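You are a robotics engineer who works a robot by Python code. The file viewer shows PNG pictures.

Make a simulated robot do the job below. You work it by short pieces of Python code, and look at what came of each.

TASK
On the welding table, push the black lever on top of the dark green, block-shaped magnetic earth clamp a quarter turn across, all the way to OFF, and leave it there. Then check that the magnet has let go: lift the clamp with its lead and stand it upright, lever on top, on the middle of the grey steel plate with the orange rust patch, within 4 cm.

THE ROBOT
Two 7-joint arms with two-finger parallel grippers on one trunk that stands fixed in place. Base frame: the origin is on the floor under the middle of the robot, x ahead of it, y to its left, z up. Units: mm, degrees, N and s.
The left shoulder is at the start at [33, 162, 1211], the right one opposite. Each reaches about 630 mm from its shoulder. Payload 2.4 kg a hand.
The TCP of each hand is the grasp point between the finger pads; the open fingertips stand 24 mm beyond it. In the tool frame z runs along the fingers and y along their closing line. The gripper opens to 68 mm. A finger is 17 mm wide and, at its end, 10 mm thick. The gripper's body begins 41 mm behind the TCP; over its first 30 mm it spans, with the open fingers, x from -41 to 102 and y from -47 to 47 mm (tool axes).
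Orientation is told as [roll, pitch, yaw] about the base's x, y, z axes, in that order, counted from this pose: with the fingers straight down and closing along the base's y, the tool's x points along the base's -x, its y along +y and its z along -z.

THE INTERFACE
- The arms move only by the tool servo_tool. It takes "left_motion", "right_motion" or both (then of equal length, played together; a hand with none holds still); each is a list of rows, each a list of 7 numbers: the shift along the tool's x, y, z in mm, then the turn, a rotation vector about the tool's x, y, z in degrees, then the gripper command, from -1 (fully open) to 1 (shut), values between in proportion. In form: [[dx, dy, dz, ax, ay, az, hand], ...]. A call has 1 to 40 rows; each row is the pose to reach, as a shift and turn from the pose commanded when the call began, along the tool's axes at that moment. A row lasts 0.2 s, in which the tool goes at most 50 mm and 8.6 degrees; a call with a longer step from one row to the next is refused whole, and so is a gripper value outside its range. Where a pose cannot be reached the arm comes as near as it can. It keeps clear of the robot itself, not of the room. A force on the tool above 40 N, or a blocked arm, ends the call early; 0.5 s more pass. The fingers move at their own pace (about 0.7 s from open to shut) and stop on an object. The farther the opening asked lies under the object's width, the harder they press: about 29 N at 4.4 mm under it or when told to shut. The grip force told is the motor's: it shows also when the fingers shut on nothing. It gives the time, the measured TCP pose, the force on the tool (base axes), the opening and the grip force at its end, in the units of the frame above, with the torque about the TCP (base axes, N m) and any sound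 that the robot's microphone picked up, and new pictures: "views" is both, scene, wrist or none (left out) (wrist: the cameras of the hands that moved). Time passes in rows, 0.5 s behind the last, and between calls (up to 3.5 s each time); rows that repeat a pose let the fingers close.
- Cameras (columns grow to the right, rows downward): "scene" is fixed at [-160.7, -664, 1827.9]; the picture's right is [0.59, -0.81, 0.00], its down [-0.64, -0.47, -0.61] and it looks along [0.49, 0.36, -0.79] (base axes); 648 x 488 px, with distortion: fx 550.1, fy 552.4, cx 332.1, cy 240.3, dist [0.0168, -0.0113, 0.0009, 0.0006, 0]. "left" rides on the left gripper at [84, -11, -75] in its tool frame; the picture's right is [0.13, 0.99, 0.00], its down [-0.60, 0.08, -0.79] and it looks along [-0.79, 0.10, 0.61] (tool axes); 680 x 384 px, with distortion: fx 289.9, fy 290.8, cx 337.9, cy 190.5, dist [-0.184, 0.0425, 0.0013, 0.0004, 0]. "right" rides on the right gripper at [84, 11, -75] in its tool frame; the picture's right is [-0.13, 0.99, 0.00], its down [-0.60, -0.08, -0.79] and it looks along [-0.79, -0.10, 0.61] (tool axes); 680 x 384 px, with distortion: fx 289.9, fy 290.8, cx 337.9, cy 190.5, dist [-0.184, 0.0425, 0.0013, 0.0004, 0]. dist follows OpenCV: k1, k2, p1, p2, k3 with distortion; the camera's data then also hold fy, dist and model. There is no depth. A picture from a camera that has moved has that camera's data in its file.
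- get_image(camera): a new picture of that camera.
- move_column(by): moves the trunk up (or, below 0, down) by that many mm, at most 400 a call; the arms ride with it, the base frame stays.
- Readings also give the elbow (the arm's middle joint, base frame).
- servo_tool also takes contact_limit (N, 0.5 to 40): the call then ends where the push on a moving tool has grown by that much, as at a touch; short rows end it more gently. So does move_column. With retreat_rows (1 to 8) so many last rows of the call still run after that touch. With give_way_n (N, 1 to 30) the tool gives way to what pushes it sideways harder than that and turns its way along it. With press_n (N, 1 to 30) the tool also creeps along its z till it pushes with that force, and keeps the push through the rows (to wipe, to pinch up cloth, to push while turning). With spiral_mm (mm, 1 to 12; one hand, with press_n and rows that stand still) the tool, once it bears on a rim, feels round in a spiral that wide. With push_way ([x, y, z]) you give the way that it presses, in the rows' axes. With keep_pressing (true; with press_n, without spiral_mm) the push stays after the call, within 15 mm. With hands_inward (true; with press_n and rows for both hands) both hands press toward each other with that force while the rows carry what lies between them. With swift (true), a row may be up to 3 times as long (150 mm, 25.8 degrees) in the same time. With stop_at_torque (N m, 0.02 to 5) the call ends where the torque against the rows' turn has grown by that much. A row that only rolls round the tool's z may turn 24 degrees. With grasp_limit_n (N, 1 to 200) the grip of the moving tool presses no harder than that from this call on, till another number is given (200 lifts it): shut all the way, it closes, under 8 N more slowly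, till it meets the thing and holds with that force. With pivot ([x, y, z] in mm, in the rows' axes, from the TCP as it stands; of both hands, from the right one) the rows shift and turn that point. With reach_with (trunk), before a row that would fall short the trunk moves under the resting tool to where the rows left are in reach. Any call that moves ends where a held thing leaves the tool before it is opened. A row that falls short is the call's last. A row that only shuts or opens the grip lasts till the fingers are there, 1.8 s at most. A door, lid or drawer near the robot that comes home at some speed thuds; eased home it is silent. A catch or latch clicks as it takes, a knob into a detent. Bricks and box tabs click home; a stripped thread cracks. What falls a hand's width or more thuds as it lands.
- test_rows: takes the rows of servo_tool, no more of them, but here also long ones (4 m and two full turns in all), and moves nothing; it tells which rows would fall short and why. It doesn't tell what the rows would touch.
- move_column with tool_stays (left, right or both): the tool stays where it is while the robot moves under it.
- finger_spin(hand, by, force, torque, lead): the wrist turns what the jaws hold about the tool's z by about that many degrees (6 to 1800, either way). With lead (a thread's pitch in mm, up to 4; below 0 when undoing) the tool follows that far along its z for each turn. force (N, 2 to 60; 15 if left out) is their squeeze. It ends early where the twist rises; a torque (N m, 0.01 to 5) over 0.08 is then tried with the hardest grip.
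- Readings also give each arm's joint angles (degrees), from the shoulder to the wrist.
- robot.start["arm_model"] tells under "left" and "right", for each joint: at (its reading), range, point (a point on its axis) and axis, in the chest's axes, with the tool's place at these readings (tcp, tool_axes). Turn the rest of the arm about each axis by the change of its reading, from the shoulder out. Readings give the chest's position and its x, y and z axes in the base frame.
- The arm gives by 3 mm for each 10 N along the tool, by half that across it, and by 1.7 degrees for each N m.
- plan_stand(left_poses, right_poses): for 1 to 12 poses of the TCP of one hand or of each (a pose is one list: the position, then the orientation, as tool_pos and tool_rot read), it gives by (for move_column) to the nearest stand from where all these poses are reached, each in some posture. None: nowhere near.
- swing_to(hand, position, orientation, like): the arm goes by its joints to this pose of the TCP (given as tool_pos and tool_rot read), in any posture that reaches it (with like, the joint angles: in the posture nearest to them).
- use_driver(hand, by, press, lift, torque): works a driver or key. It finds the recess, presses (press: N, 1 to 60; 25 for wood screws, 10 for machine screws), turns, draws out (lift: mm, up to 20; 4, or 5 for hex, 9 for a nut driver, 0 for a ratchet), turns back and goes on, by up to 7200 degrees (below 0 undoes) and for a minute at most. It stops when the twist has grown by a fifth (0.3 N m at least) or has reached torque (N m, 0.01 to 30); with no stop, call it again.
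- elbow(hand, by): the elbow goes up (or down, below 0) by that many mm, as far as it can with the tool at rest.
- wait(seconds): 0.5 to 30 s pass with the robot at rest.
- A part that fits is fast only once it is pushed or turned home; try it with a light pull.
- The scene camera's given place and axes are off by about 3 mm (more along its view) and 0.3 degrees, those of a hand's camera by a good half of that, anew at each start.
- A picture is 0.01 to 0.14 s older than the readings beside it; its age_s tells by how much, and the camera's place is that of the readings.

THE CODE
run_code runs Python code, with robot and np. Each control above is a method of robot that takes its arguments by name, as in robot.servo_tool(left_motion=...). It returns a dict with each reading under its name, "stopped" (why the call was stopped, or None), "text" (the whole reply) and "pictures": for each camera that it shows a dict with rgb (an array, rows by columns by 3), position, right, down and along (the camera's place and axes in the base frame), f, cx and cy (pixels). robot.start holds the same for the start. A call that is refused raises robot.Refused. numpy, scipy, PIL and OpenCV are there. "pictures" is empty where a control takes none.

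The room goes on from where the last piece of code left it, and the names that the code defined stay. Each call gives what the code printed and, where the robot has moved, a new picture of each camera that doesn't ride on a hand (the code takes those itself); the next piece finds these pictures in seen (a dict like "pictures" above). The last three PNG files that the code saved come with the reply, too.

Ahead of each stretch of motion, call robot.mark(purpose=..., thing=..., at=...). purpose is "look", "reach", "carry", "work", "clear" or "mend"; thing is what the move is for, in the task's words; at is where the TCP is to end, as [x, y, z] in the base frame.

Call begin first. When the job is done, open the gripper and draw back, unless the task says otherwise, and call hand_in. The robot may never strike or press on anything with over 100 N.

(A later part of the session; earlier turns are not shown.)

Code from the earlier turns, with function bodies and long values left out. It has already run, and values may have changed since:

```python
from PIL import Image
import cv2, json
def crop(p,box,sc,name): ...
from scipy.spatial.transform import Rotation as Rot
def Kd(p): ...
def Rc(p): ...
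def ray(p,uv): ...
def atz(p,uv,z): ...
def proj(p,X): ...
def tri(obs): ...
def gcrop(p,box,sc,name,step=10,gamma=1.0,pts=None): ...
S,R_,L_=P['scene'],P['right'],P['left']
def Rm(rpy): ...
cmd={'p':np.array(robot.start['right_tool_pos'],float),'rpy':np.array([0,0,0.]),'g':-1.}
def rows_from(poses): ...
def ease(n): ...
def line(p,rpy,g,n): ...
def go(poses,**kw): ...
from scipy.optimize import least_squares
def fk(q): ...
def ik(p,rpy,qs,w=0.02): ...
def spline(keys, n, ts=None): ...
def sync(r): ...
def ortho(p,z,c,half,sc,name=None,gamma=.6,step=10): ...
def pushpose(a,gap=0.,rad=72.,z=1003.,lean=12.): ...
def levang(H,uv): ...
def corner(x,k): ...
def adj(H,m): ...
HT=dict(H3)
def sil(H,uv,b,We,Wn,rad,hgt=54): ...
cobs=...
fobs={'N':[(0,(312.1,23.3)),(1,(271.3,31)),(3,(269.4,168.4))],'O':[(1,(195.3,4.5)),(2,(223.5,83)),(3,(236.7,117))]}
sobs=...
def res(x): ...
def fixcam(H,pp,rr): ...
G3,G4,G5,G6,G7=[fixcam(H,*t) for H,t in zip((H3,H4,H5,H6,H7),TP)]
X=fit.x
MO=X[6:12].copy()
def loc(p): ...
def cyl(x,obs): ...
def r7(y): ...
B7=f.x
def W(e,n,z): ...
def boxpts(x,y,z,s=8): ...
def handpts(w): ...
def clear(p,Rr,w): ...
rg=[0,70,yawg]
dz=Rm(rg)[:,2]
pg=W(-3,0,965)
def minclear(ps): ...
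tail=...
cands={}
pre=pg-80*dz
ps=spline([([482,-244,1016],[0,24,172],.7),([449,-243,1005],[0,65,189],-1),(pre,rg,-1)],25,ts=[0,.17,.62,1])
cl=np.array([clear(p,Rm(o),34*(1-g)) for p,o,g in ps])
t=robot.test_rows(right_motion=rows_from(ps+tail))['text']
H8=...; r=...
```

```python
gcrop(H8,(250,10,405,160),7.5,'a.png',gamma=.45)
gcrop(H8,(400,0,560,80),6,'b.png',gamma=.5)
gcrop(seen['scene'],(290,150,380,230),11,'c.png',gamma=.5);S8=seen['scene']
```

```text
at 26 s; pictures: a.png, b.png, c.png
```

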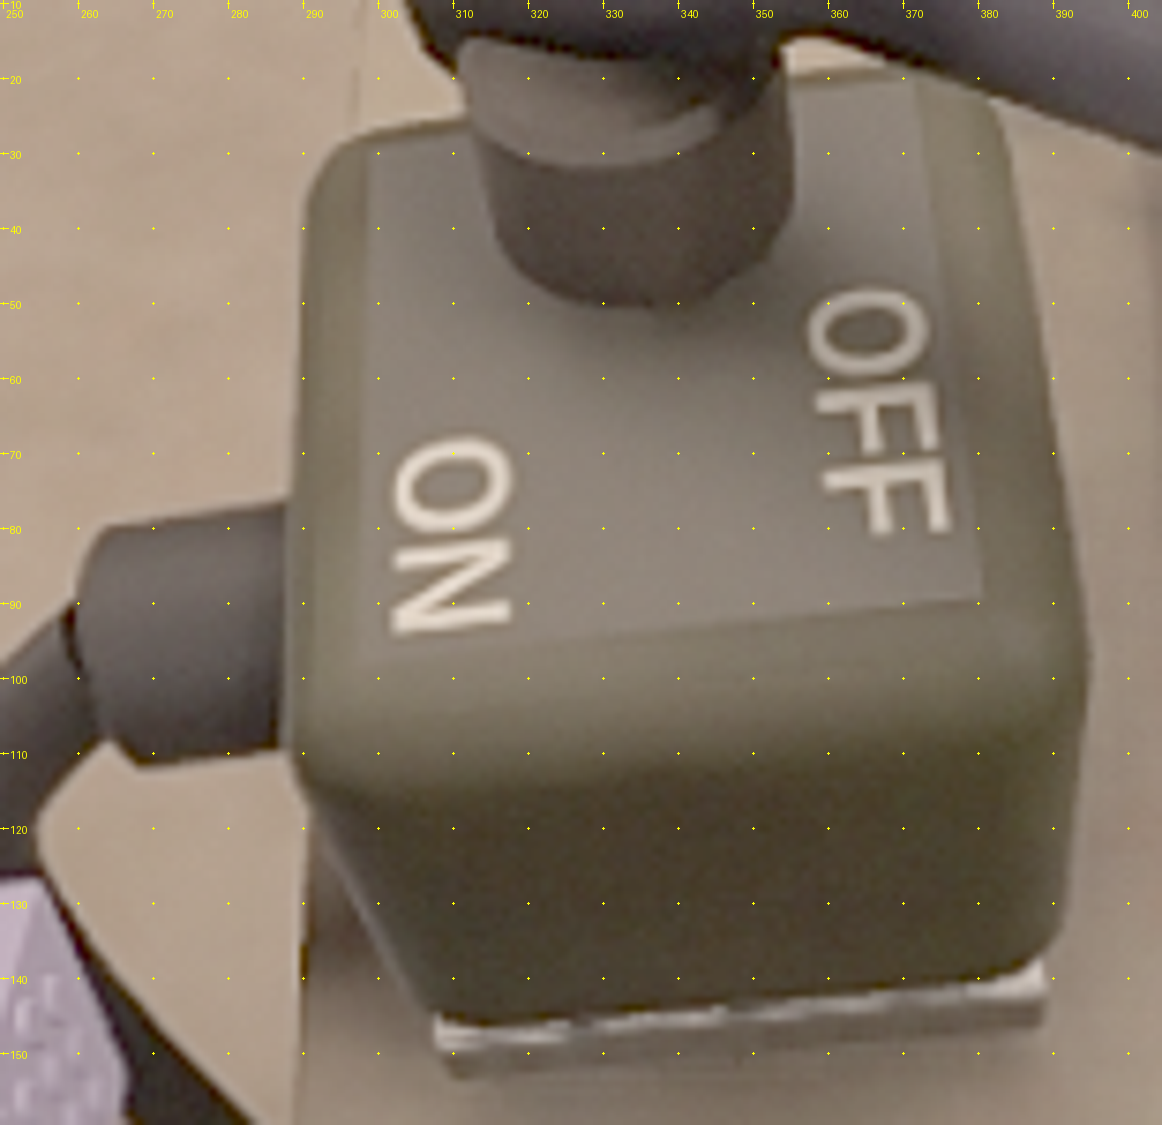

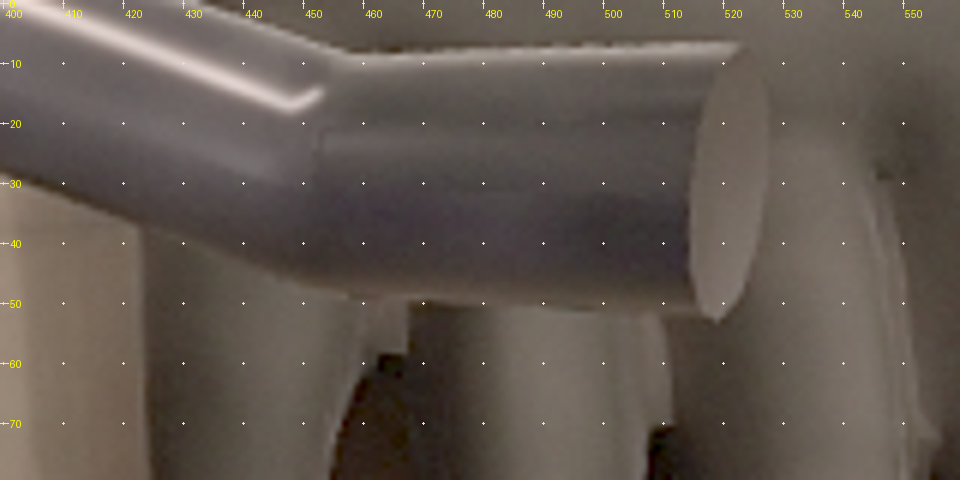

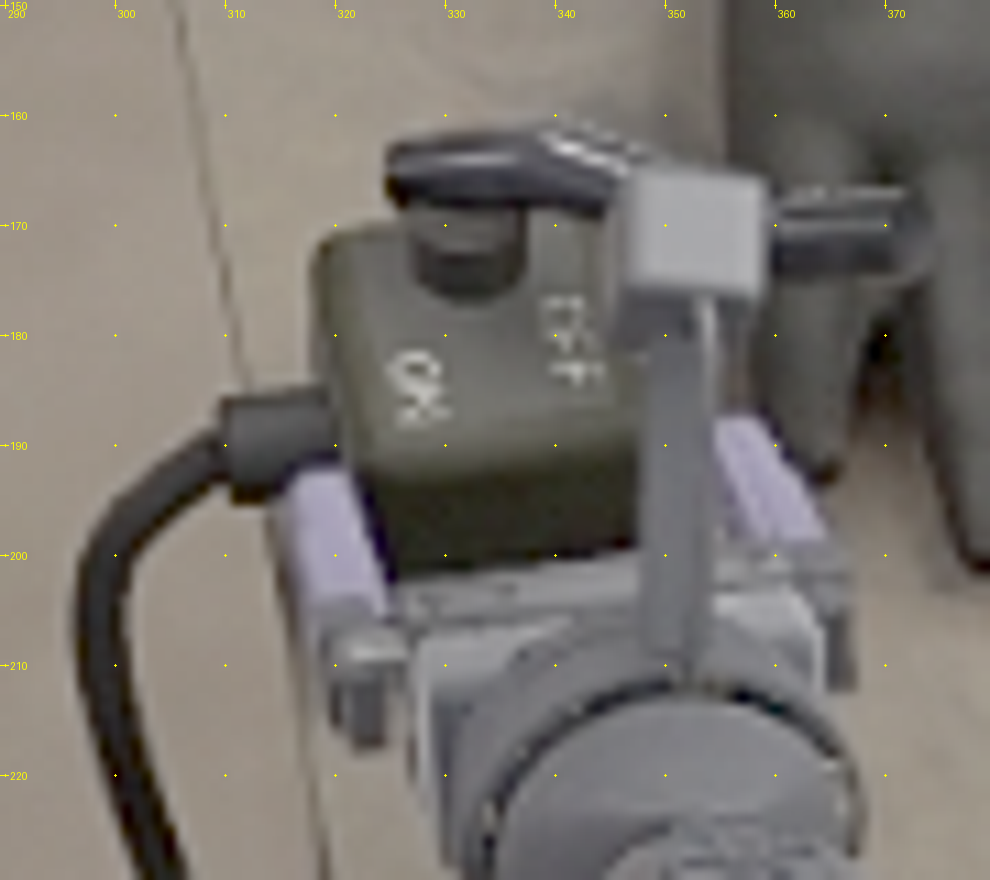

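```python
G8=fixcam(H8,r['right_tool_pos'],r['right_tool_rot']);r8=r
Hs=[G3,G4,G5,G6,G7,G8]
cobs2=cobs+[(4,'A',(201.3,107.2)),(5,'A',(371.3,20.5)),(5,'B',(380.5,89.2)),(5,'C',(297,98)),(5,'D',(298.7,29))]
fobs2={'N':fobs['N']+[(4,(266.8,186.3)),(5,(317.6,91.7))],'O':fobs['O']+[(5,(365.3,54))]}
sobs2=sobs+[(4,uv) for uv in [(190,110),(182.3,145),(300,155.5),(285,184),(225,186),(255,199)]]+[(5,uv) for uv in [(290,45),(288.6,70),(385.5,40),(392.3,80),(305,26.2),(360,19),(393.3,115),(392,128),(297,128)]]
lobs=[(0,(274.7,60)),(0,(278.3,82)),(0,(305,69)),(0,(306.3,77)),(1,(263.5,99)),(1,(272,111)),(2,(239,156)),(2,(241,164)),(5,(266,79.3)),(5,(286,76.5)),(5,(270,112)),(5,(285,109.7))]
def ax(b): a=np.radians(b[3]);return np.array([np.cos(a),np.sin(a),0]),np.array([np.sin(a),-np.cos(a),0])
def res2(x):
    b1=x[:6];m=x[6:12];We,Wn,rad=x[12:15];zr,xw,zt=x[15:18];F=x[18:22].reshape(2,2);b2=b1.copy();b2[[0,1,3]]=x[22:25];le,lz,lr,gw=x[25:29];pv=x[29:].reshape(-1,6)
    B=[b1]*4+[b2]*2
    G=[adj(H,m+pv[i]) for i,H in enumerate(Hs)];T=adj(HT,m)
    o=[(proj(G[i],corner(B[i],k))[0]-uv)/.5 for i,k,uv in cobs2]
    for j,k in enumerate(fobs2): o+=[(proj(G[i],B[i][:3]+F[j]@np.array(ax(B[i])))[0]-uv)/.6 for i,uv in fobs2[k]]
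    o+=[(proj(T,Y)[0]-uv)/.6 for Y,uv in [((xw,-gw,zt),(254,127.3)),((-xw,-gw,zt),(265.3,153)),((xw,gw,zt),(415.3,110.5)),((xw,-gw,zr),(225,238)),((xw,gw,zr),(447,222.5))]]
    o+=[[sil(G[i],uv,B[i],We,Wn,rad)/.4 for i,uv in sobs2]]
    for i,uv in lobs:
        e,n=ax(B[i]);p,v=ray(G[i],uv);w=np.cross(v,n);w/=np.linalg.norm(w);o.append([(abs((np.r_[B[i][:2],lz]+le*e-p)@w)-lr)/.4])
    o+=[m/np.array([1.7]*3+[.18]*3),[(xw-8.5)/.7,(zt-24)/.7,(gw-34)/.5,(b2[0]-b1[0]-1)/.7,(b2[1]-b1[1])/.7],(pv/np.array([.3]*3+[.1]*3)).ravel()]
    return np.concatenate(o)
fit=least_squares(res2,np.r_[X[:18],-23,-11,0,16,B7,0,941,10.5,34,np.zeros(36)])
Y=fit.x;sd=np.sqrt(np.diag(np.linalg.inv(fit.jac.T@fit.jac)));np.set_printoptions(precision=2,suppress=True)
print(Y[:29]);print(sd[:29]);print(fit.cost,len(fit.fun));print(Y[29:].reshape(-1,6))
MO=Y[6:12].copy();b2=Y[:6].copy();b2[[0,1,3]]=Y[22:25]
GA=[adj(H,MO+Y[29:].reshape(-1,6)[i]) for i,H in enumerate(Hs)]
def locb(p,b): e,n=ax(b);d=p-np.r_[b[:2],0];return np.array([d@e,d@n,d[2]])
t_on=locb(tri([(GA[1],(402.5,109.5)),(GA[0],(384,103.5))])[0],Y[:6]);t_off=locb(tri([(GA[4],(362,112)),(GA[5],(521,30))])[0],b2)
print('tips',t_on,t_off,'hub front',locb(atz(GA[5],(335,50.3),Y[2]),b2),locb(atz(GA[5],(315.5,39),Y[2]),b2),locb(atz(GA[5],(355.5,35),Y[2]),b2))
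print('base',[locb(atz(GA[5],uv,z),b2) for z in (912,916,920) for uv in ((310,153.5),(388,146.5))])
```

```text
[ 504.17 -177.18  972.05   45.03   52.28   44.43    0.93   -0.73   -0.34
   -0.01    0.08    0.16   67.78   59.64    8.34  -30.98    8.13   23.4
  -23.36  -11.23   -0.81   16.17  504.82 -177.13   46.2    -0.06  943.8
   10.6    34.99]
[0.37 0.39 0.63 0.23 0.29 0.25 0.3  0.47 0.86 0.13 0.14 0.11 0.47 0.44
 0.6  0.54 0.21 0.46 0.21 0.21 0.19 0.19 0.39 0.44 0.24 0.43 1.04 0.14
 0.26]
17.715844480381836 146
[[ 0.   -0.   -0.06  0.01  0.01 -0.01]
 [ 0.02 -0.11 -0.09  0.02 -0.01  0.03]
 [ 0.03 -0.23  0.1   0.04  0.04  0.03]
 [-0.18  0.31  0.07 -0.11 -0.05 -0.03]
 [-0.11 -0.02 -0.13  0.01 -0.05 -0.01]
 [ 0.03  0.11  0.02 -0.02  0.01  0.  ]]
tips [ -60.68  -49.86 1018.08] [ -35.57   75.62 1017.3 ] hub front [  4.52  -0.68 972.05] [ 15.68 -11.97 972.05] [ 14.9   11.8  972.05]
base [array([-30.86, -28.08, 912.  ]), array([-30.78,  27.63, 912.  ]), array([-32.76, -27.23, 916.  ]), array([-32.68,  27.28, 916.  ]), array([-34.66, -26.38, 920.  ]), array([-34.58,  26.93, 920.  ])]
at 26 s; pictures: none, as the robot has not moved
```

```python
ev,nv=ax(b2);c0=np.r_[b2[:2],0]
off=np.array(r8['right_tool_pos'])-cmd['p']
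pg=W(-2,0,967.5)-0.7*off;print(pg,Rm(rg).T@(pg-cmd['p']))
robot.mark(purpose='reach',thing='magnetic earth clamp',at=[float(x) for x in pg])
ps=spline([(pg-60*dz,rg,-1),(pg,rg,-1)],14)
r=go(ps,views='wrist',contact_limit=4);H9=r['pictures']['right'];Image.fromarray(H9['rgb']).save('a.png')
if not r['stopped'] and np.linalg.norm(r['right_ft_force'])<2.5:
    r=go([(pg,rg,1)],views='wrist');H10=r['pictures']['right'];Image.fromarray(H10['rgb']).save('r.png');r10=r
```

```text
[ 502.93 -178.96  966.84] [ 2.2   1.1  80.64]
clock: 30.1
right_tool_pos: [503.2, -177.8, 969.8]
right_tool_rot: [-0.1, 69.8, -133.6]
right_ft_force: [-0.2, 0.9, -0.3]
right_moment: [0.03, 0.02, 0.03]
right_grip_width: 67.3
right_finger_force: 0.0
right_joint angles: [99.4, 57.5, -116.4, 83.1, 8.7, 21.1, -102.0]
right_elbow: [192.6, -353.8, 1111.9]
right joints allow a turn about the tool's z of: [300.0, -120.0]
trunk travel left (down, up): [-328.0, 521.0]
chest position: [30.7, 0.0, 1114.0]
chest axes: [[0.9947, 0.0, -0.1033], [0.0, 1.0, 0.0002], [0.1033, -0.0002, 0.9947]]
stops so far: 1, the hardest at 51 N
clock: 31.1
right_tool_pos: [503.4, -178.0, 969.8]
right_tool_rot: [-0.3, 70.0, -133.7]
right_ft_force: [2.0, -1.8, 0.4]
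right_mean force: [0.6, -0.82, 0.15]
right_moment: [-0.05, 0.05, 0.11]
right_grip_width: 59.7
right_finger_force: 29.2
right_joint angles: [99.5, 57.5, -116.4, 83.2, 8.7, 21.0, -101.9]
right_elbow: [192.6, -350.9, 1114.3]
right joints allow a turn about the tool's z of: [300.0, -120.0]
trunk travel left (down, up): [-328.0, 521.0]
chest position: [30.3, -0.7, 1115.2]
chest axes: [[0.9946, 0.0, -0.1036], [0.0001, 1.0, 0.0005], [0.1036, -0.0005, 0.9946]]
stops so far: 1, the hardest at 51 N
at 31 s; pictures: scene, a.png, r.png
```

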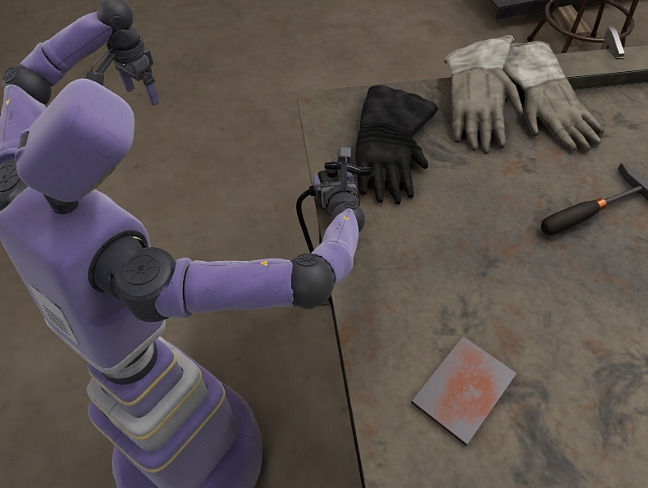

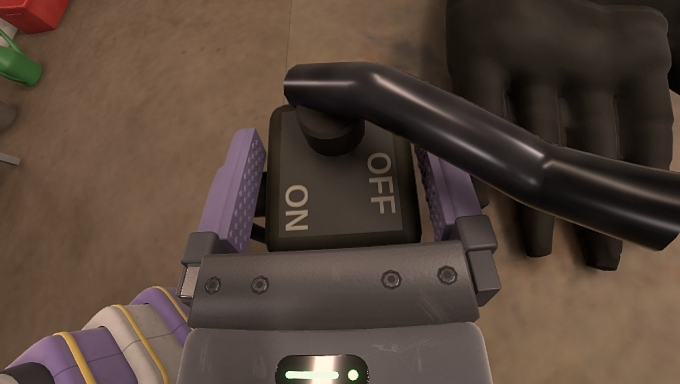

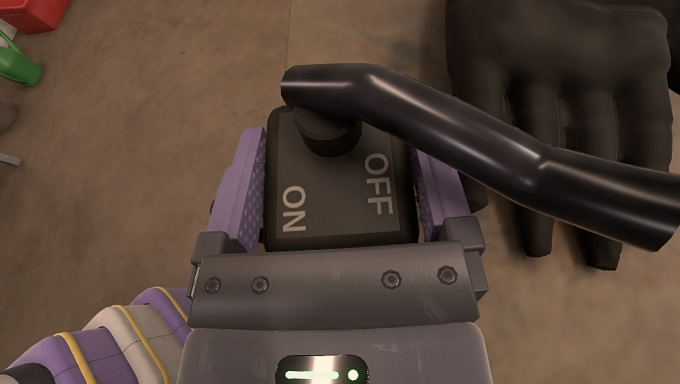

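```python
robot.mark(purpose='carry',thing='magnetic earth clamp',at=[282,-622,978])
ps=spline([(pg+[0,0,12],rg,1),(pg+[-3,-7,32],rg,1)],7)
r=go(ps,views='wrist',contact_limit=26);H11=r['pictures']['right'];Image.fromarray(H11['rgb']).save('r.png');r11=r
im=np.hstack([H10['rgb'][50:260,200:500],H11['rgb'][50:260,200:500]]);crop((255*(im/255.)**.55).astype(np.uint8),(0,0,600,210),2.2,'a.png')
```

```text
clock: 33.1
right_tool_pos: [501.0, -187.0, 999.5]
right_tool_rot: [0.2, 69.9, -133.2]
right_ft_force: [0.0, -1.2, -9.4]
right_moment: [-0.08, -0.11, -0.02]
right_grip_width: 59.7
right_finger_force: 28.7
right_joint angles: [108.8, 59.5, -122.1, 85.9, 4.8, 22.0, -94.7]
right_elbow: [184.4, -358.0, 1134.4]
right joints allow a turn about the tool's z of: [290.0, -120.0]
trunk travel left (down, up): [-328.0, 521.0]
chest position: [31.7, -1.0, 1115.6]
chest axes: [[0.9945, 0.0001, -0.1045], [0.0, 1.0, 0.0008], [0.1045, -0.0008, 0.9945]]
stops so far: 1, the hardest at 51 N
at 33 s; pictures: scene, r.png, a.png
```

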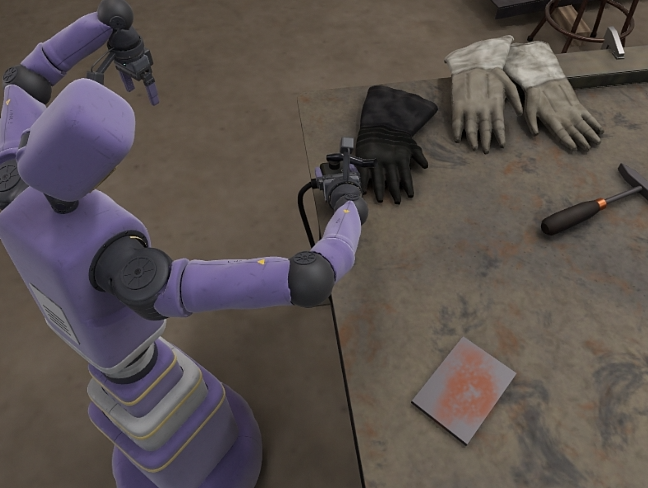

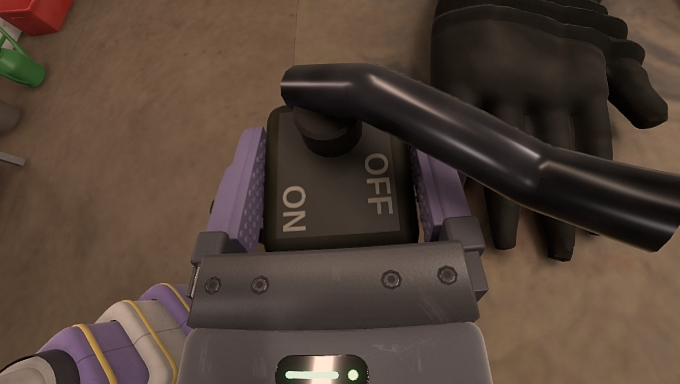

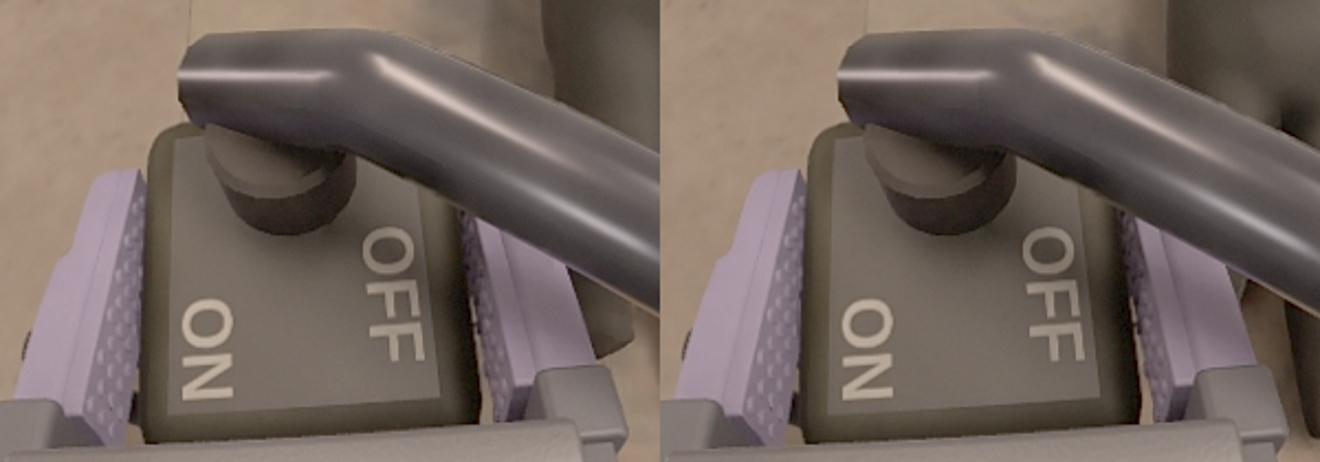

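```python
tgt=np.array([280,-622,1008.]);rt=[0,70,162]
full=spline([(0.5*(cmd['p']+tgt)+[4,-3,5],[0,70,196],1),(tgt,rt,1)],36)
print(robot.test_rows(right_motion=rows_from(full+[([280,-622,970],rt,1),([205,-598,1010],rt,-1)]))['text'])
mid=full[18]
r=go(line(mid[0],mid[1],1,18),views='wrist');H12=r['pictures']['right'];Image.fromarray(H12['rgb']).save('r.png')
```

```text
every row is in reach
clock: 37.1
right_tool_pos: [387.1, -426.8, 1009.7]
right_tool_rot: [-3.2, 69.8, -169.0]
right_ft_force: [-0.6, 2.6, -6.8]
right_moment: [0.23, 0.05, -0.01]
right_grip_width: 59.7
right_finger_force: 28.6
right_joint angles: [114.8, 103.0, -114.8, 92.1, -38.0, 27.2, -60.9]
right_elbow: [19.9, -401.3, 1093.7]
right joints allow a turn about the tool's z of: [310.0, -130.0]
trunk travel left (down, up): [-328.0, 521.0]
chest position: [29.1, -1.0, 1116.1]
chest axes: [[0.9947, 0.0001, -0.1024], [0.0, 1.0, 0.0012], [0.1024, -0.0012, 0.9947]]
stops so far: 1, the hardest at 51 N
at 37 s; pictures: scene, r.png
```

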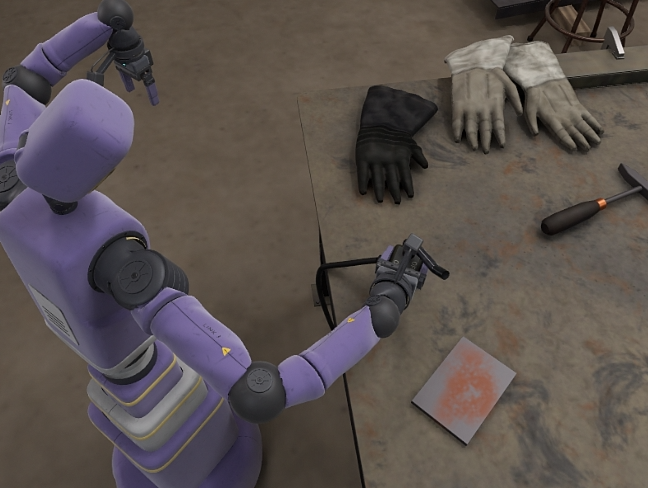

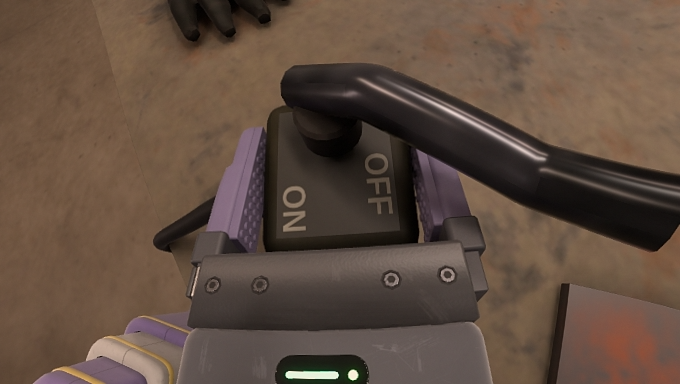

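```python
g12=adj(fixcam(H12,r['right_tool_pos'],r['right_tool_rot']),MO)
print('plate corner',tri([(g12,(568.5,283.5)),(S,(464,336.5)),(R_,(167,141))]),atz(g12,(568.5,283.5),924))
rt=[0,70,163];tgt=np.array([279,-626,1000.])
r=go(line(tgt,rt,1,18),views='wrist');H13=r['pictures']['right'];Image.fromarray(H13['rgb']).save('r.png');r13=r
```

```text
plate corner (array([ 366.1 , -575.56,  923.64]), [1.921011584287751, 1.4744214704179277, 1.1105993036308168]) [ 365.38 -573.17  924.  ]
clock: 41.0
right_tool_pos: [282.5, -626.4, 1000.0]
right_tool_rot: [-1.8, 69.1, 162.2]
right_ft_force: [-0.1, 4.0, -7.9]
right_moment: [0.26, 0.08, 0.19]
right_grip_width: 59.7
right_finger_force: 28.6
right_joint angles: [121.3, 107.4, -115.3, 56.0, -34.9, 36.1, -67.8]
right_elbow: [7.1, -399.1, 1083.4]
right joints allow a turn about the tool's z of: [270.0, -110.0]
trunk travel left (down, up): [-328.0, 521.0]
chest position: [29.1, -2.5, 1115.2]
chest axes: [[0.9948, 0.0002, -0.1017], [0.0, 1.0, 0.0019], [0.1017, -0.0019, 0.9948]]
stops so far: 1, the hardest at 51 N
at 41 s; pictures: scene, r.png
```

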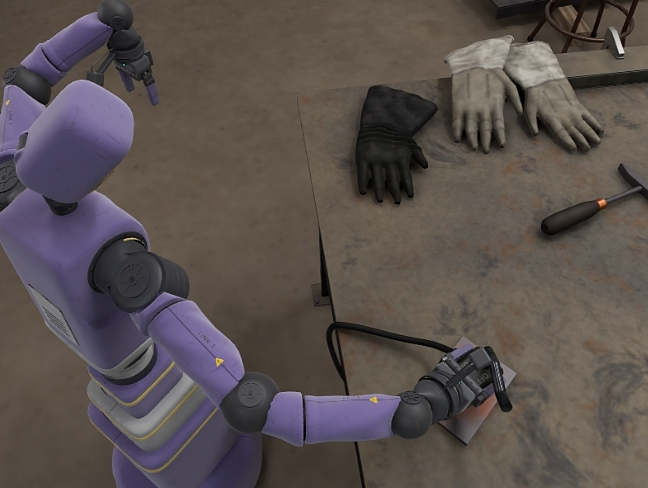

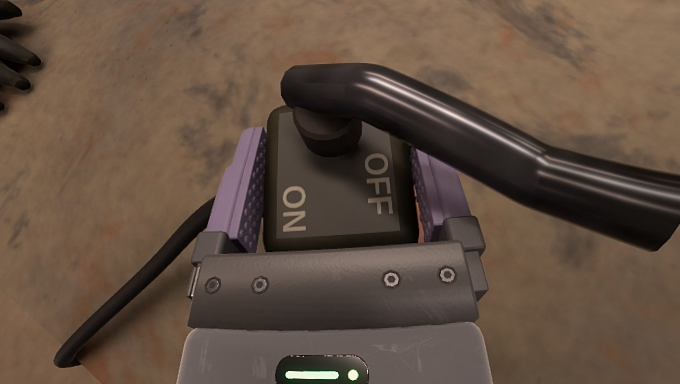

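```python
rt=[0,70,174];p1=np.array([276,-615,987.])
ps=line(p1,rt,1,7)
t=robot.test_rows(right_motion=rows_from(ps+[(p1-[0,0,14],rt,1),(p1-[0,0,10]-90*Rm(rt)[:,2],rt,-1)]))['text'];print(t)
if 'short' not in t:
    robot.mark(purpose='carry',thing='magnetic earth clamp',at=[278,-615,978])
    r=go(ps,views='wrist');H14=r['pictures']['right'];Image.fromarray(H14['rgb']).save('r.png')
    up=Rm(r['right_tool_rot'])@Rm(r10['right_tool_rot']).T@[0,0,1];print('tilt',np.degrees(up[:2]))
```

```text
every row is in reach
clock: 42.9
right_tool_pos: [278.3, -618.3, 987.8]
right_tool_rot: [-1.5, 69.4, 172.7]
right_ft_force: [-0.4, 0.8, -7.1]
right_moment: [0.21, 0.03, 0.06]
right_grip_width: 59.7
right_finger_force: 28.2
right_joint angles: [133.8, 102.5, -130.5, 40.7, -22.4, 52.9, -83.8]
right_elbow: [29.0, -403.5, 1081.4]
right joints allow a turn about the tool's z of: [270.0, -90.0]
trunk travel left (down, up): [-328.0, 521.0]
chest position: [29.8, -3.6, 1115.4]
chest axes: [[0.9948, 0.0003, -0.102], [0.0, 1.0, 0.0026], [0.102, -0.0026, 0.9948]]
stops so far: 1, the hardest at 51 N
tilt [ 0.55 -0.48]
at 43 s; pictures: scene, r.png
```

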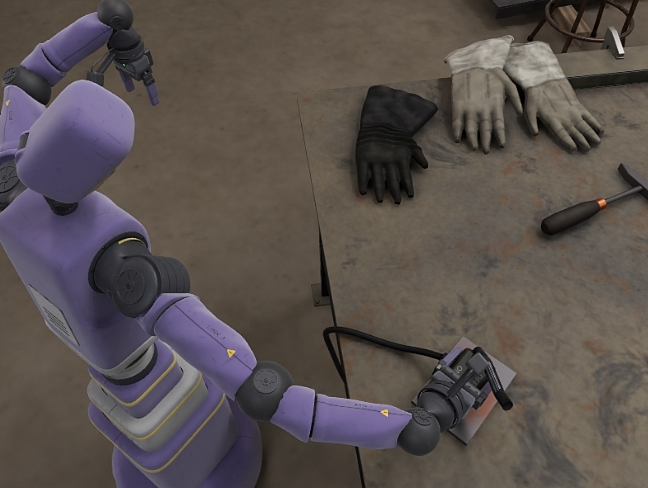

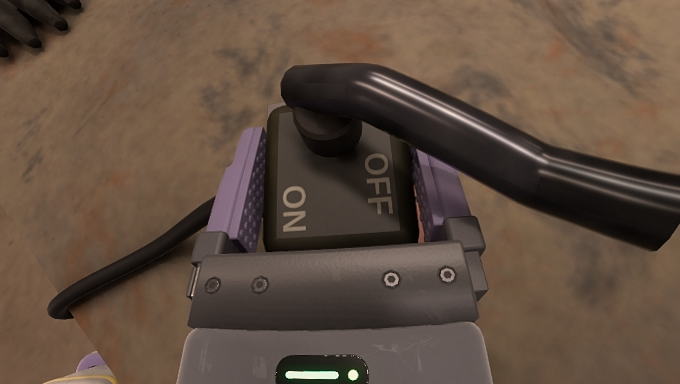

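```python
S14=seen['scene'];g14=adj(fixcam(H14,r['right_tool_pos'],r['right_tool_rot']),MO)
cur=np.array([(212,208),(190,226),(165,247),(140,263),(110,278),(80,293),(60,304),(55,311)],float)
cur=np.array([np.interp(np.linspace(0,7,120),np.arange(8),cur[:,k]) for k in (0,1)]).T
for uv in [(438,355.5),(420,351.5),(400,347),(380,341),(360,335),(340,330),(329,330.5)]:
    best=min((tri([(S14,uv),(g14,c)]) for c in cur),key=lambda t:t[1][0]);print(uv,best[0],round(best[1][0],1))
r=robot.wait(seconds=1);print('\n'.join(l for l in r['text'].split('\n') if l.startswith('right')))
gcrop(S14,(300,300,540,450),4.5,'a.png',gamma=.6,step=20)
```

```text
(438, 355.5) [ 274.22 -563.95  985.6 ] 0.3
(420, 351.5) [ 238.57 -543.43 1034.29] 0.0
(400, 347) [ 237.66 -509.63 1011.5 ] 0.0
(380, 341) [ 362.6  -412.47  727.01] 0.1
(360, 335) [ 242.31 -429.92  954.59] 1.0
(340, 330) [ 243.29 -386.07  923.64] 1.0
(329, 330.5) [ 426.57 -223.57  474.  ] 0.0
right_tool_pos: [278.3, -618.1, 987.6]
right_tool_rot: [-1.6, 69.5, 172.8]
right_ft_force: [-0.5, 1.1, -6.0]
right_mean force: [-0.08, 0.64, -6.9]
right_moment: [0.17, 0.08, 0.03]
right_grip_width: 59.7
right_finger_force: 30.0
right_joint angles: [134.0, 102.6, -130.8, 40.6, -22.2, 53.0, -84.1]
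right_elbow: [29.0, -403.5, 1081.4]
at 44 s; pictures: scene, a.png
```

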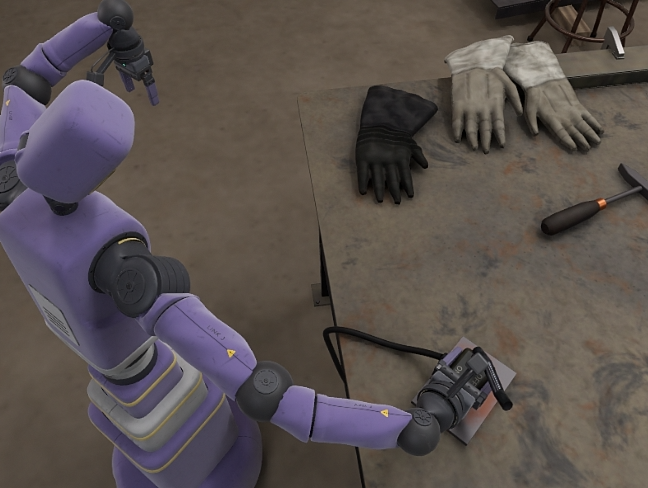

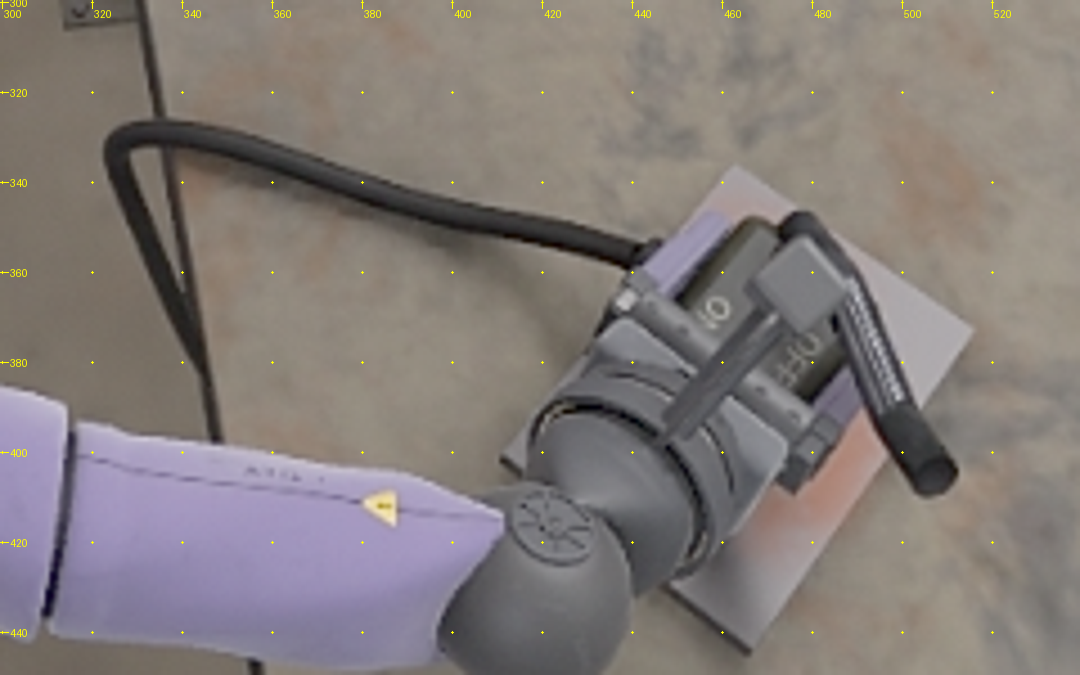

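```python
robot.mark(purpose='carry',thing='magnetic earth clamp',at=[279,-621,977])
ps=[(p1+[0.5*min(i/3,1),-3*min(i/3,1),-2.*i],rt,1) for i in range(1,11)]
r=go(ps,views='wrist',contact_limit=5);H15=r['pictures']['right'];Image.fromarray(H15['rgb']).save('r.png')
```

```text
clock: 45.7
right_tool_pos: [280.6, -620.2, 980.1]
right_tool_rot: [-2.1, 69.9, 172.7]
right_ft_force: [-0.6, 0.0, -5.6]
right_moment: [0.19, 0.09, 0.05]
right_grip_width: 59.7
right_finger_force: 28.6
right_joint angles: [141.9, 100.4, -143.8, 35.4, -14.6, 54.9, -88.7]
right_elbow: [41.2, -399.4, 1080.1]
right joints allow a turn about the tool's z of: [270.0, -90.0]
trunk travel left (down, up): [-328.0, 521.0]
chest position: [29.7, -3.3, 1115.4]
chest axes: [[0.9948, 0.0002, -0.1019], [0.0, 1.0, 0.0024], [0.1019, -0.0023, 0.9948]]
stops so far: 1, the hardest at 51 N
stopped in row 6 (right hand): the force on the tool changed by as much as was asked; the commanded pose now lies on the row's line, as far along as the tool got
at 46 s; pictures: scene, r.png
```

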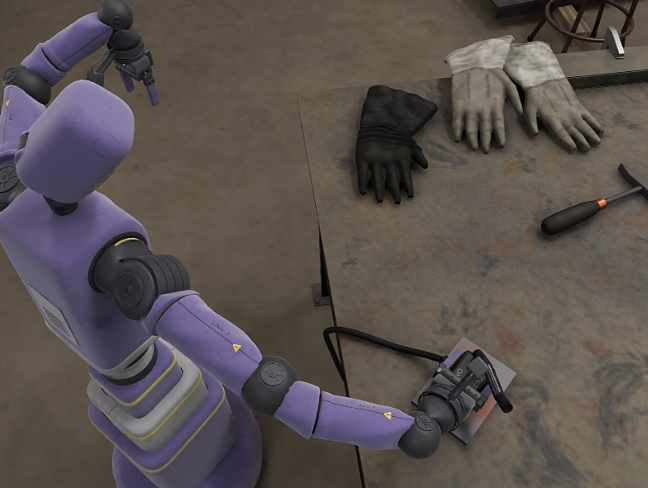

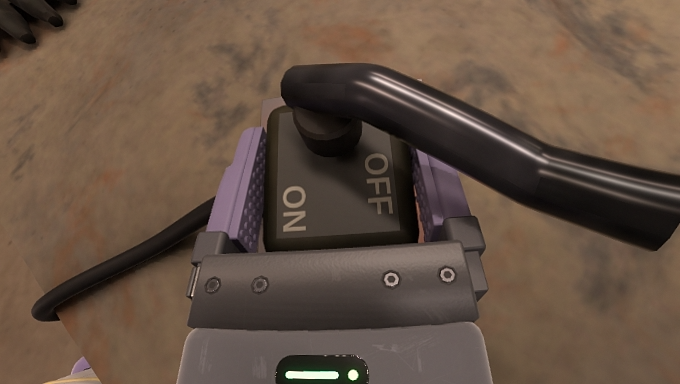

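```python
cmd['rpy']=np.array(rt,float)
p2=cmd['p']-[0,0,1.6]
r=go([(cmd['p']-[0,0,.8],rt,1),(p2,rt,1)])
if r['right_ft_force'][2]>-3.5:
    robot.mark(purpose='clear',thing='magnetic earth clamp',at=[float(x) for x in p2-100*Rm(rt)[:,2]])
    r=go([(p2,rt,-1)],views='wrist');H16=r['pictures']['right'];Image.fromarray(H16['rgb']).save('r.png');r16=r
    im=np.hstack([H9['rgb'][50:260,200:500],H16['rgb'][50:260,200:500]]);crop((255*(im/255.)**.55).astype(np.uint8),(0,0,600,210),2.2,'a.png')
```

```text
clock: 46.2
right_tool_pos: [280.7, -619.9, 979.9]
right_tool_rot: [-0.6, 69.9, 174.0]
right_ft_force: [-0.7, -1.2, -3.6]
right_moment: [0.11, -0.12, 0.0]
right_grip_width: 59.7
right_finger_force: 28.3
right_joint angles: [141.6, 100.6, -143.4, 35.8, -14.9, 54.5, -89.1]
right_elbow: [41.2, -398.4, 1076.8]
right joints allow a turn about the tool's z of: [270.0, -90.0]
trunk travel left (down, up): [-328.0, 521.0]
chest position: [29.5, -3.1, 1115.4]
chest axes: [[0.9948, 0.0002, -0.1017], [0.0, 1.0, 0.0021], [0.1017, -0.0021, 0.9948]]
stops so far: 1, the hardest at 51 N
at 46 s; pictures: scene
```

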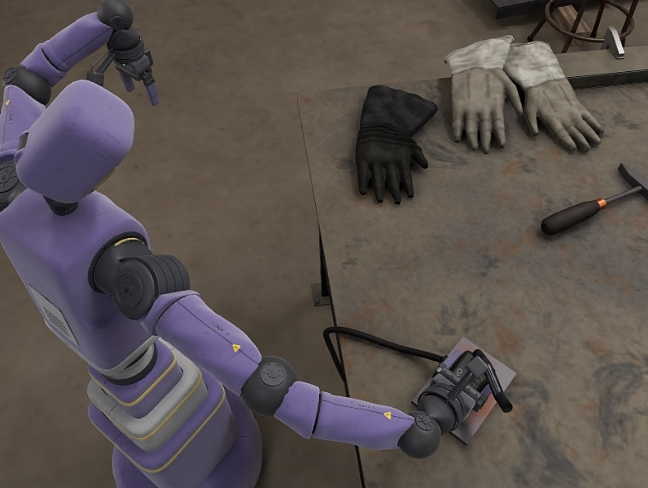

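```python
robot.mark(purpose='clear',thing='magnetic earth clamp',at=[float(x) for x in p2-100*Rm(rt)[:,2]])
r=go([(p2,rt,-1)],views='wrist');H16=r['pictures']['right'];Image.fromarray(H16['rgb']).save('r.png');r16=r
im=np.hstack([H9['rgb'][50:260,200:500],H16['rgb'][50:260,200:500]]);crop((255*(im/255.)**.55).astype(np.uint8),(0,0,600,210),2.2,'a.png')
```

```text
clock: 47.0
right_tool_pos: [280.4, -620.0, 977.5]
right_tool_rot: [0.3, 70.2, 174.9]
right_ft_force: [-0.7, 0.7, -0.5]
right_mean force: [-0.33, 0.01, -0.54]
right_moment: [-0.02, -0.01, 0.0]
right_grip_width: 68.1
right_finger_force: 0.2
right_joint angles: [144.4, 100.3, -147.2, 34.6, -13.2, 54.7, -90.4]
right_elbow: [46.0, -399.3, 1079.2]
right joints allow a turn about the tool's z of: [270.0, -90.0]
trunk travel left (down, up): [-328.0, 521.0]
chest position: [29.1, -2.6, 1113.8]
chest axes: [[0.9948, 0.0002, -0.1016], [0.0, 1.0, 0.0017], [0.1016, -0.0017, 0.9948]]
stops so far: 1, the hardest at 51 N
at 47 s; pictures: scene, r.png, a.png
```

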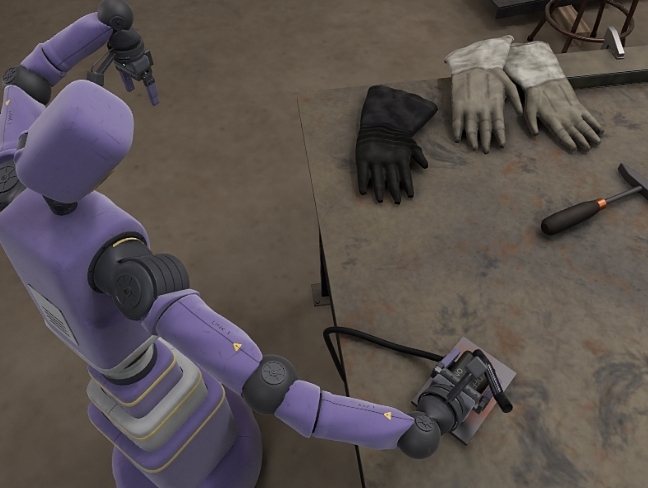

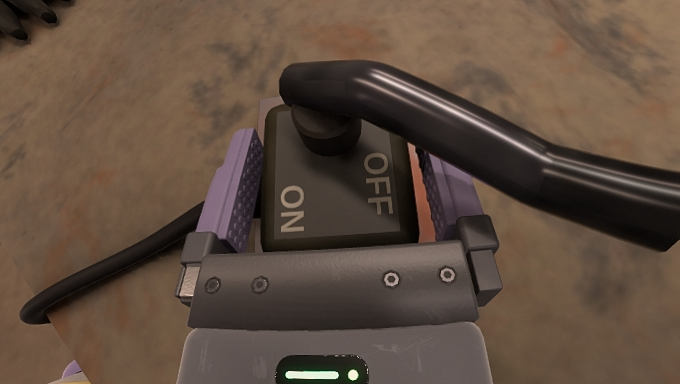

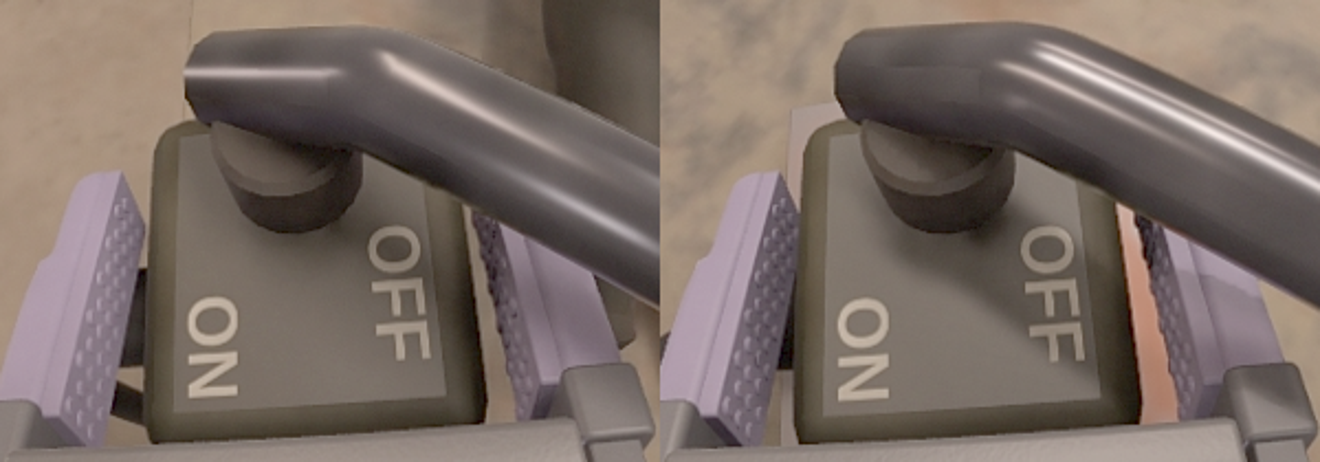

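```python
dzz=Rm(rt)[:,2]
ps=spline([(p2-35*dzz+[0,0,.5],rt,-1),(p2-70*dzz+[0,0,2],rt,-1),(p2-105*dzz+[0,0,25],rt,-1)],12)
t=robot.test_rows(right_motion=rows_from(ps))['text'];print(t)
if 'short' not in t:
    robot.mark(purpose='clear',thing='magnetic earth clamp',at=[float(x) for x in ps[-1][0]])
    r=go(ps,views='both');H17=r['pictures']['right'];S17=r['pictures']['scene'];Image.fromarray(H17['rgb']).save('r.png');r17=r
    gcrop(H17,(230,0,500,160),4.2,'a.png',gamma=.5)
    gcrop(S17,(400,325,530,450),8,'b.png',gamma=.6)
```

```text
every row is in reach
clock: 49.7
right_tool_pos: [181.8, -610.0, 1038.5]
right_tool_rot: [0.3, 69.9, 174.8]
right_ft_force: [-0.8, 0.1, -0.1]
right_moment: [0.03, -0.01, 0.0]
right_grip_width: 68.1
right_finger_force: 0.0
right_joint angles: [107.4, 119.6, -93.5, 55.1, -32.6, 61.9, -76.3]
right_elbow: [-49.5, -382.3, 1091.9]
right joints allow a turn about the tool's z of: [280.0, -100.0]
trunk travel left (down, up): [-328.0, 521.0]
chest position: [27.4, -1.2, 1115.2]
chest axes: [[0.9949, 0.0001, -0.1008], [0.0, 1.0, 0.0015], [0.1008, -0.0015, 0.9949]]
stops so far: 1, the hardest at 51 N
at 50 s; pictures: scene, r.png, a.png, b.png
```

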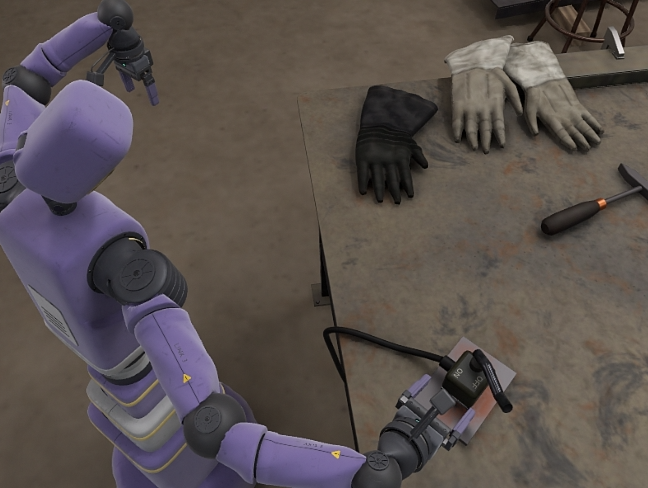

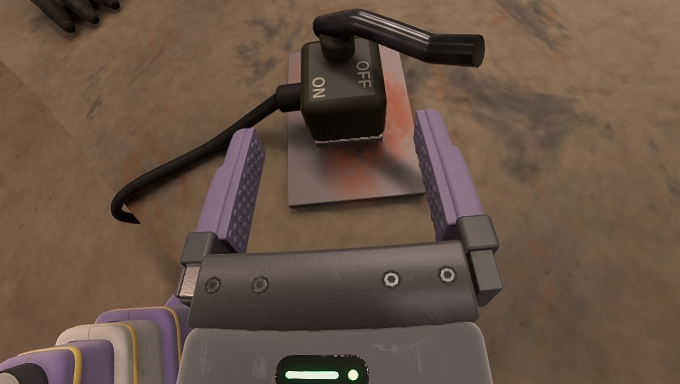

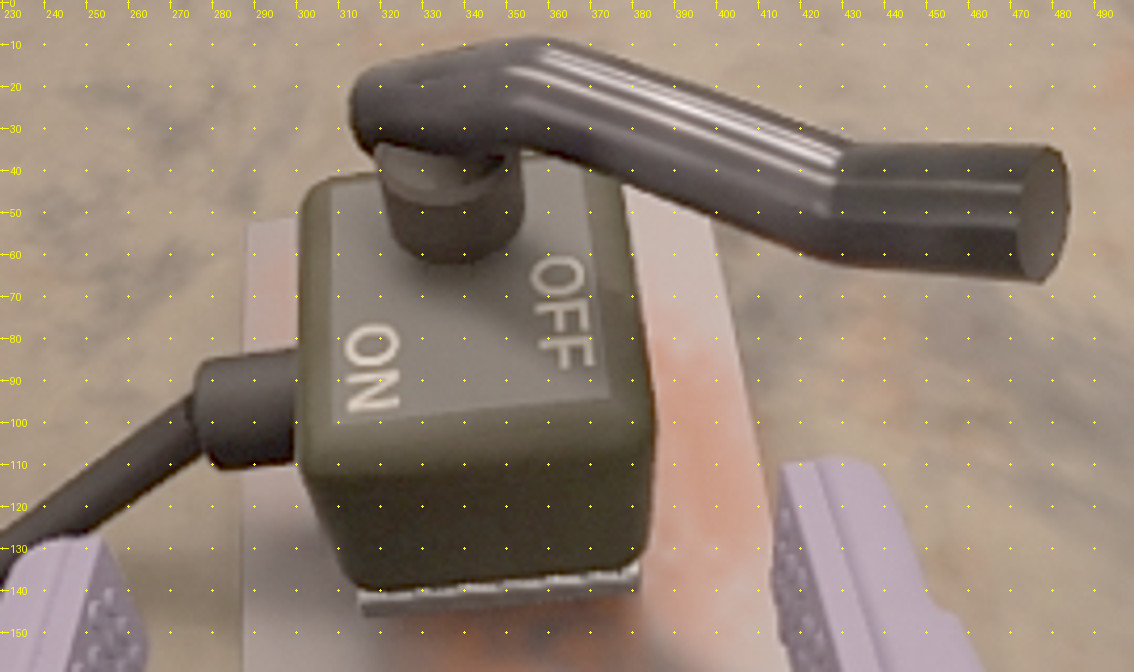

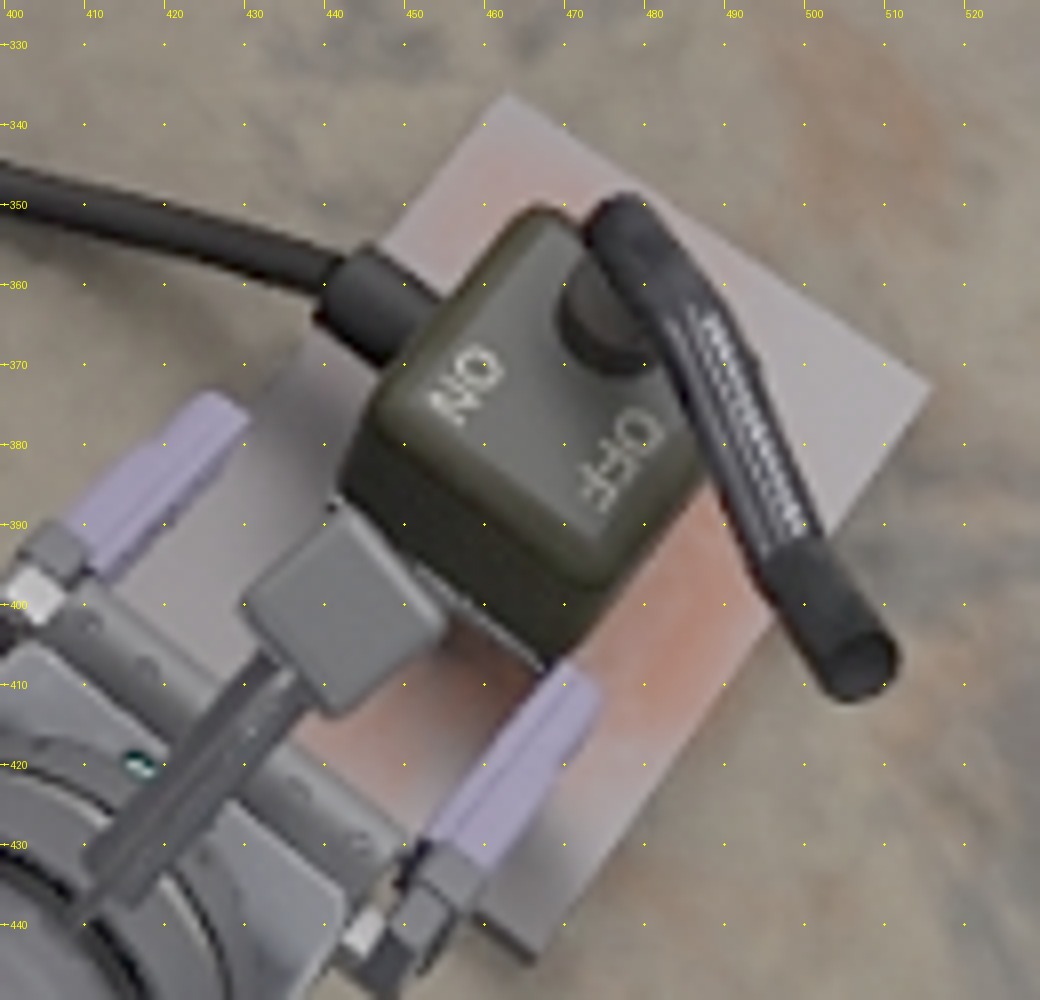

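```python
g17=adj(fixcam(H17,r17['right_tool_pos'],r17['right_tool_rot']),MO)
def pts17(x):
    Rr=Rot.from_euler('xyz',x[3:],degrees=True).as_matrix()
    L=np.array([[-Y[4]/2,-Y[5]/2,0],[-Y[4]/2,Y[5]/2,0],[Y[4]/2,Y[5]/2,0],[Y[18],-Y[19],0],[Y[20],-Y[21],0],[-32.3,27.4,-57],[-32.2,-27.4,-57]])
    return x[:3]+L@Rr.T,Rr
uv=np.array([(374.6,93.8),(308.3,100.8),(308.2,43.3),(324.3,95.7),(362.2,65),(316.7,146.3),(381,140.7)])
f=least_squares(lambda x:(proj(g17,pts17(x)[0])-uv).ravel(),[282,-620,981,0,0,-5]);print(f.x,np.abs(f.fun).max())
Rr=pts17(f.x)[1];o,v=ray(g17,(478,50.5));o=Rr.T@(o-f.x[:3]);v=Rr.T@v;tp=o+v*(45.5-o[2])/v[2];print('tip',tp,'angle',np.degrees(np.arctan2(-tp[1],16.3-tp[0])))
pc=np.mean([atz(S,u,925) for u in [(463,336),(516,373),(466,443),(412,401.5)]],axis=0);print('plate',pc,'offset',np.linalg.norm(pc[:2]-f.x[:2]))
w=robot.wait(seconds=2);print([l for l in w['text'].split('\n') if 'heard' in l])
H18=robot.get_image(camera='right')['pictures']['right']
a,b_=[cv2.cvtColor(H['rgb'][0:160,270:500],cv2.COLOR_RGB2GRAY).astype(np.float32) for H in (H17,H18)];print(cv2.phaseCorrelate(a,b_))
gcrop(H18,(230,0,500,160),4.2,'a.png',gamma=.5)
```

```text
[ 281.96 -619.9   983.11    0.28   -0.3    -5.7 ] 0.4711749804447436
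tip [-35.55 -75.06  45.5 ] angle 55.361559974031906
plate [ 282.18 -621.99  925.  ] offset 2.106020226064339
[]
((-0.1400640959819981, 0.1655291201220308), 0.962414852976799)
at 52 s; pictures: scene, a.png
```

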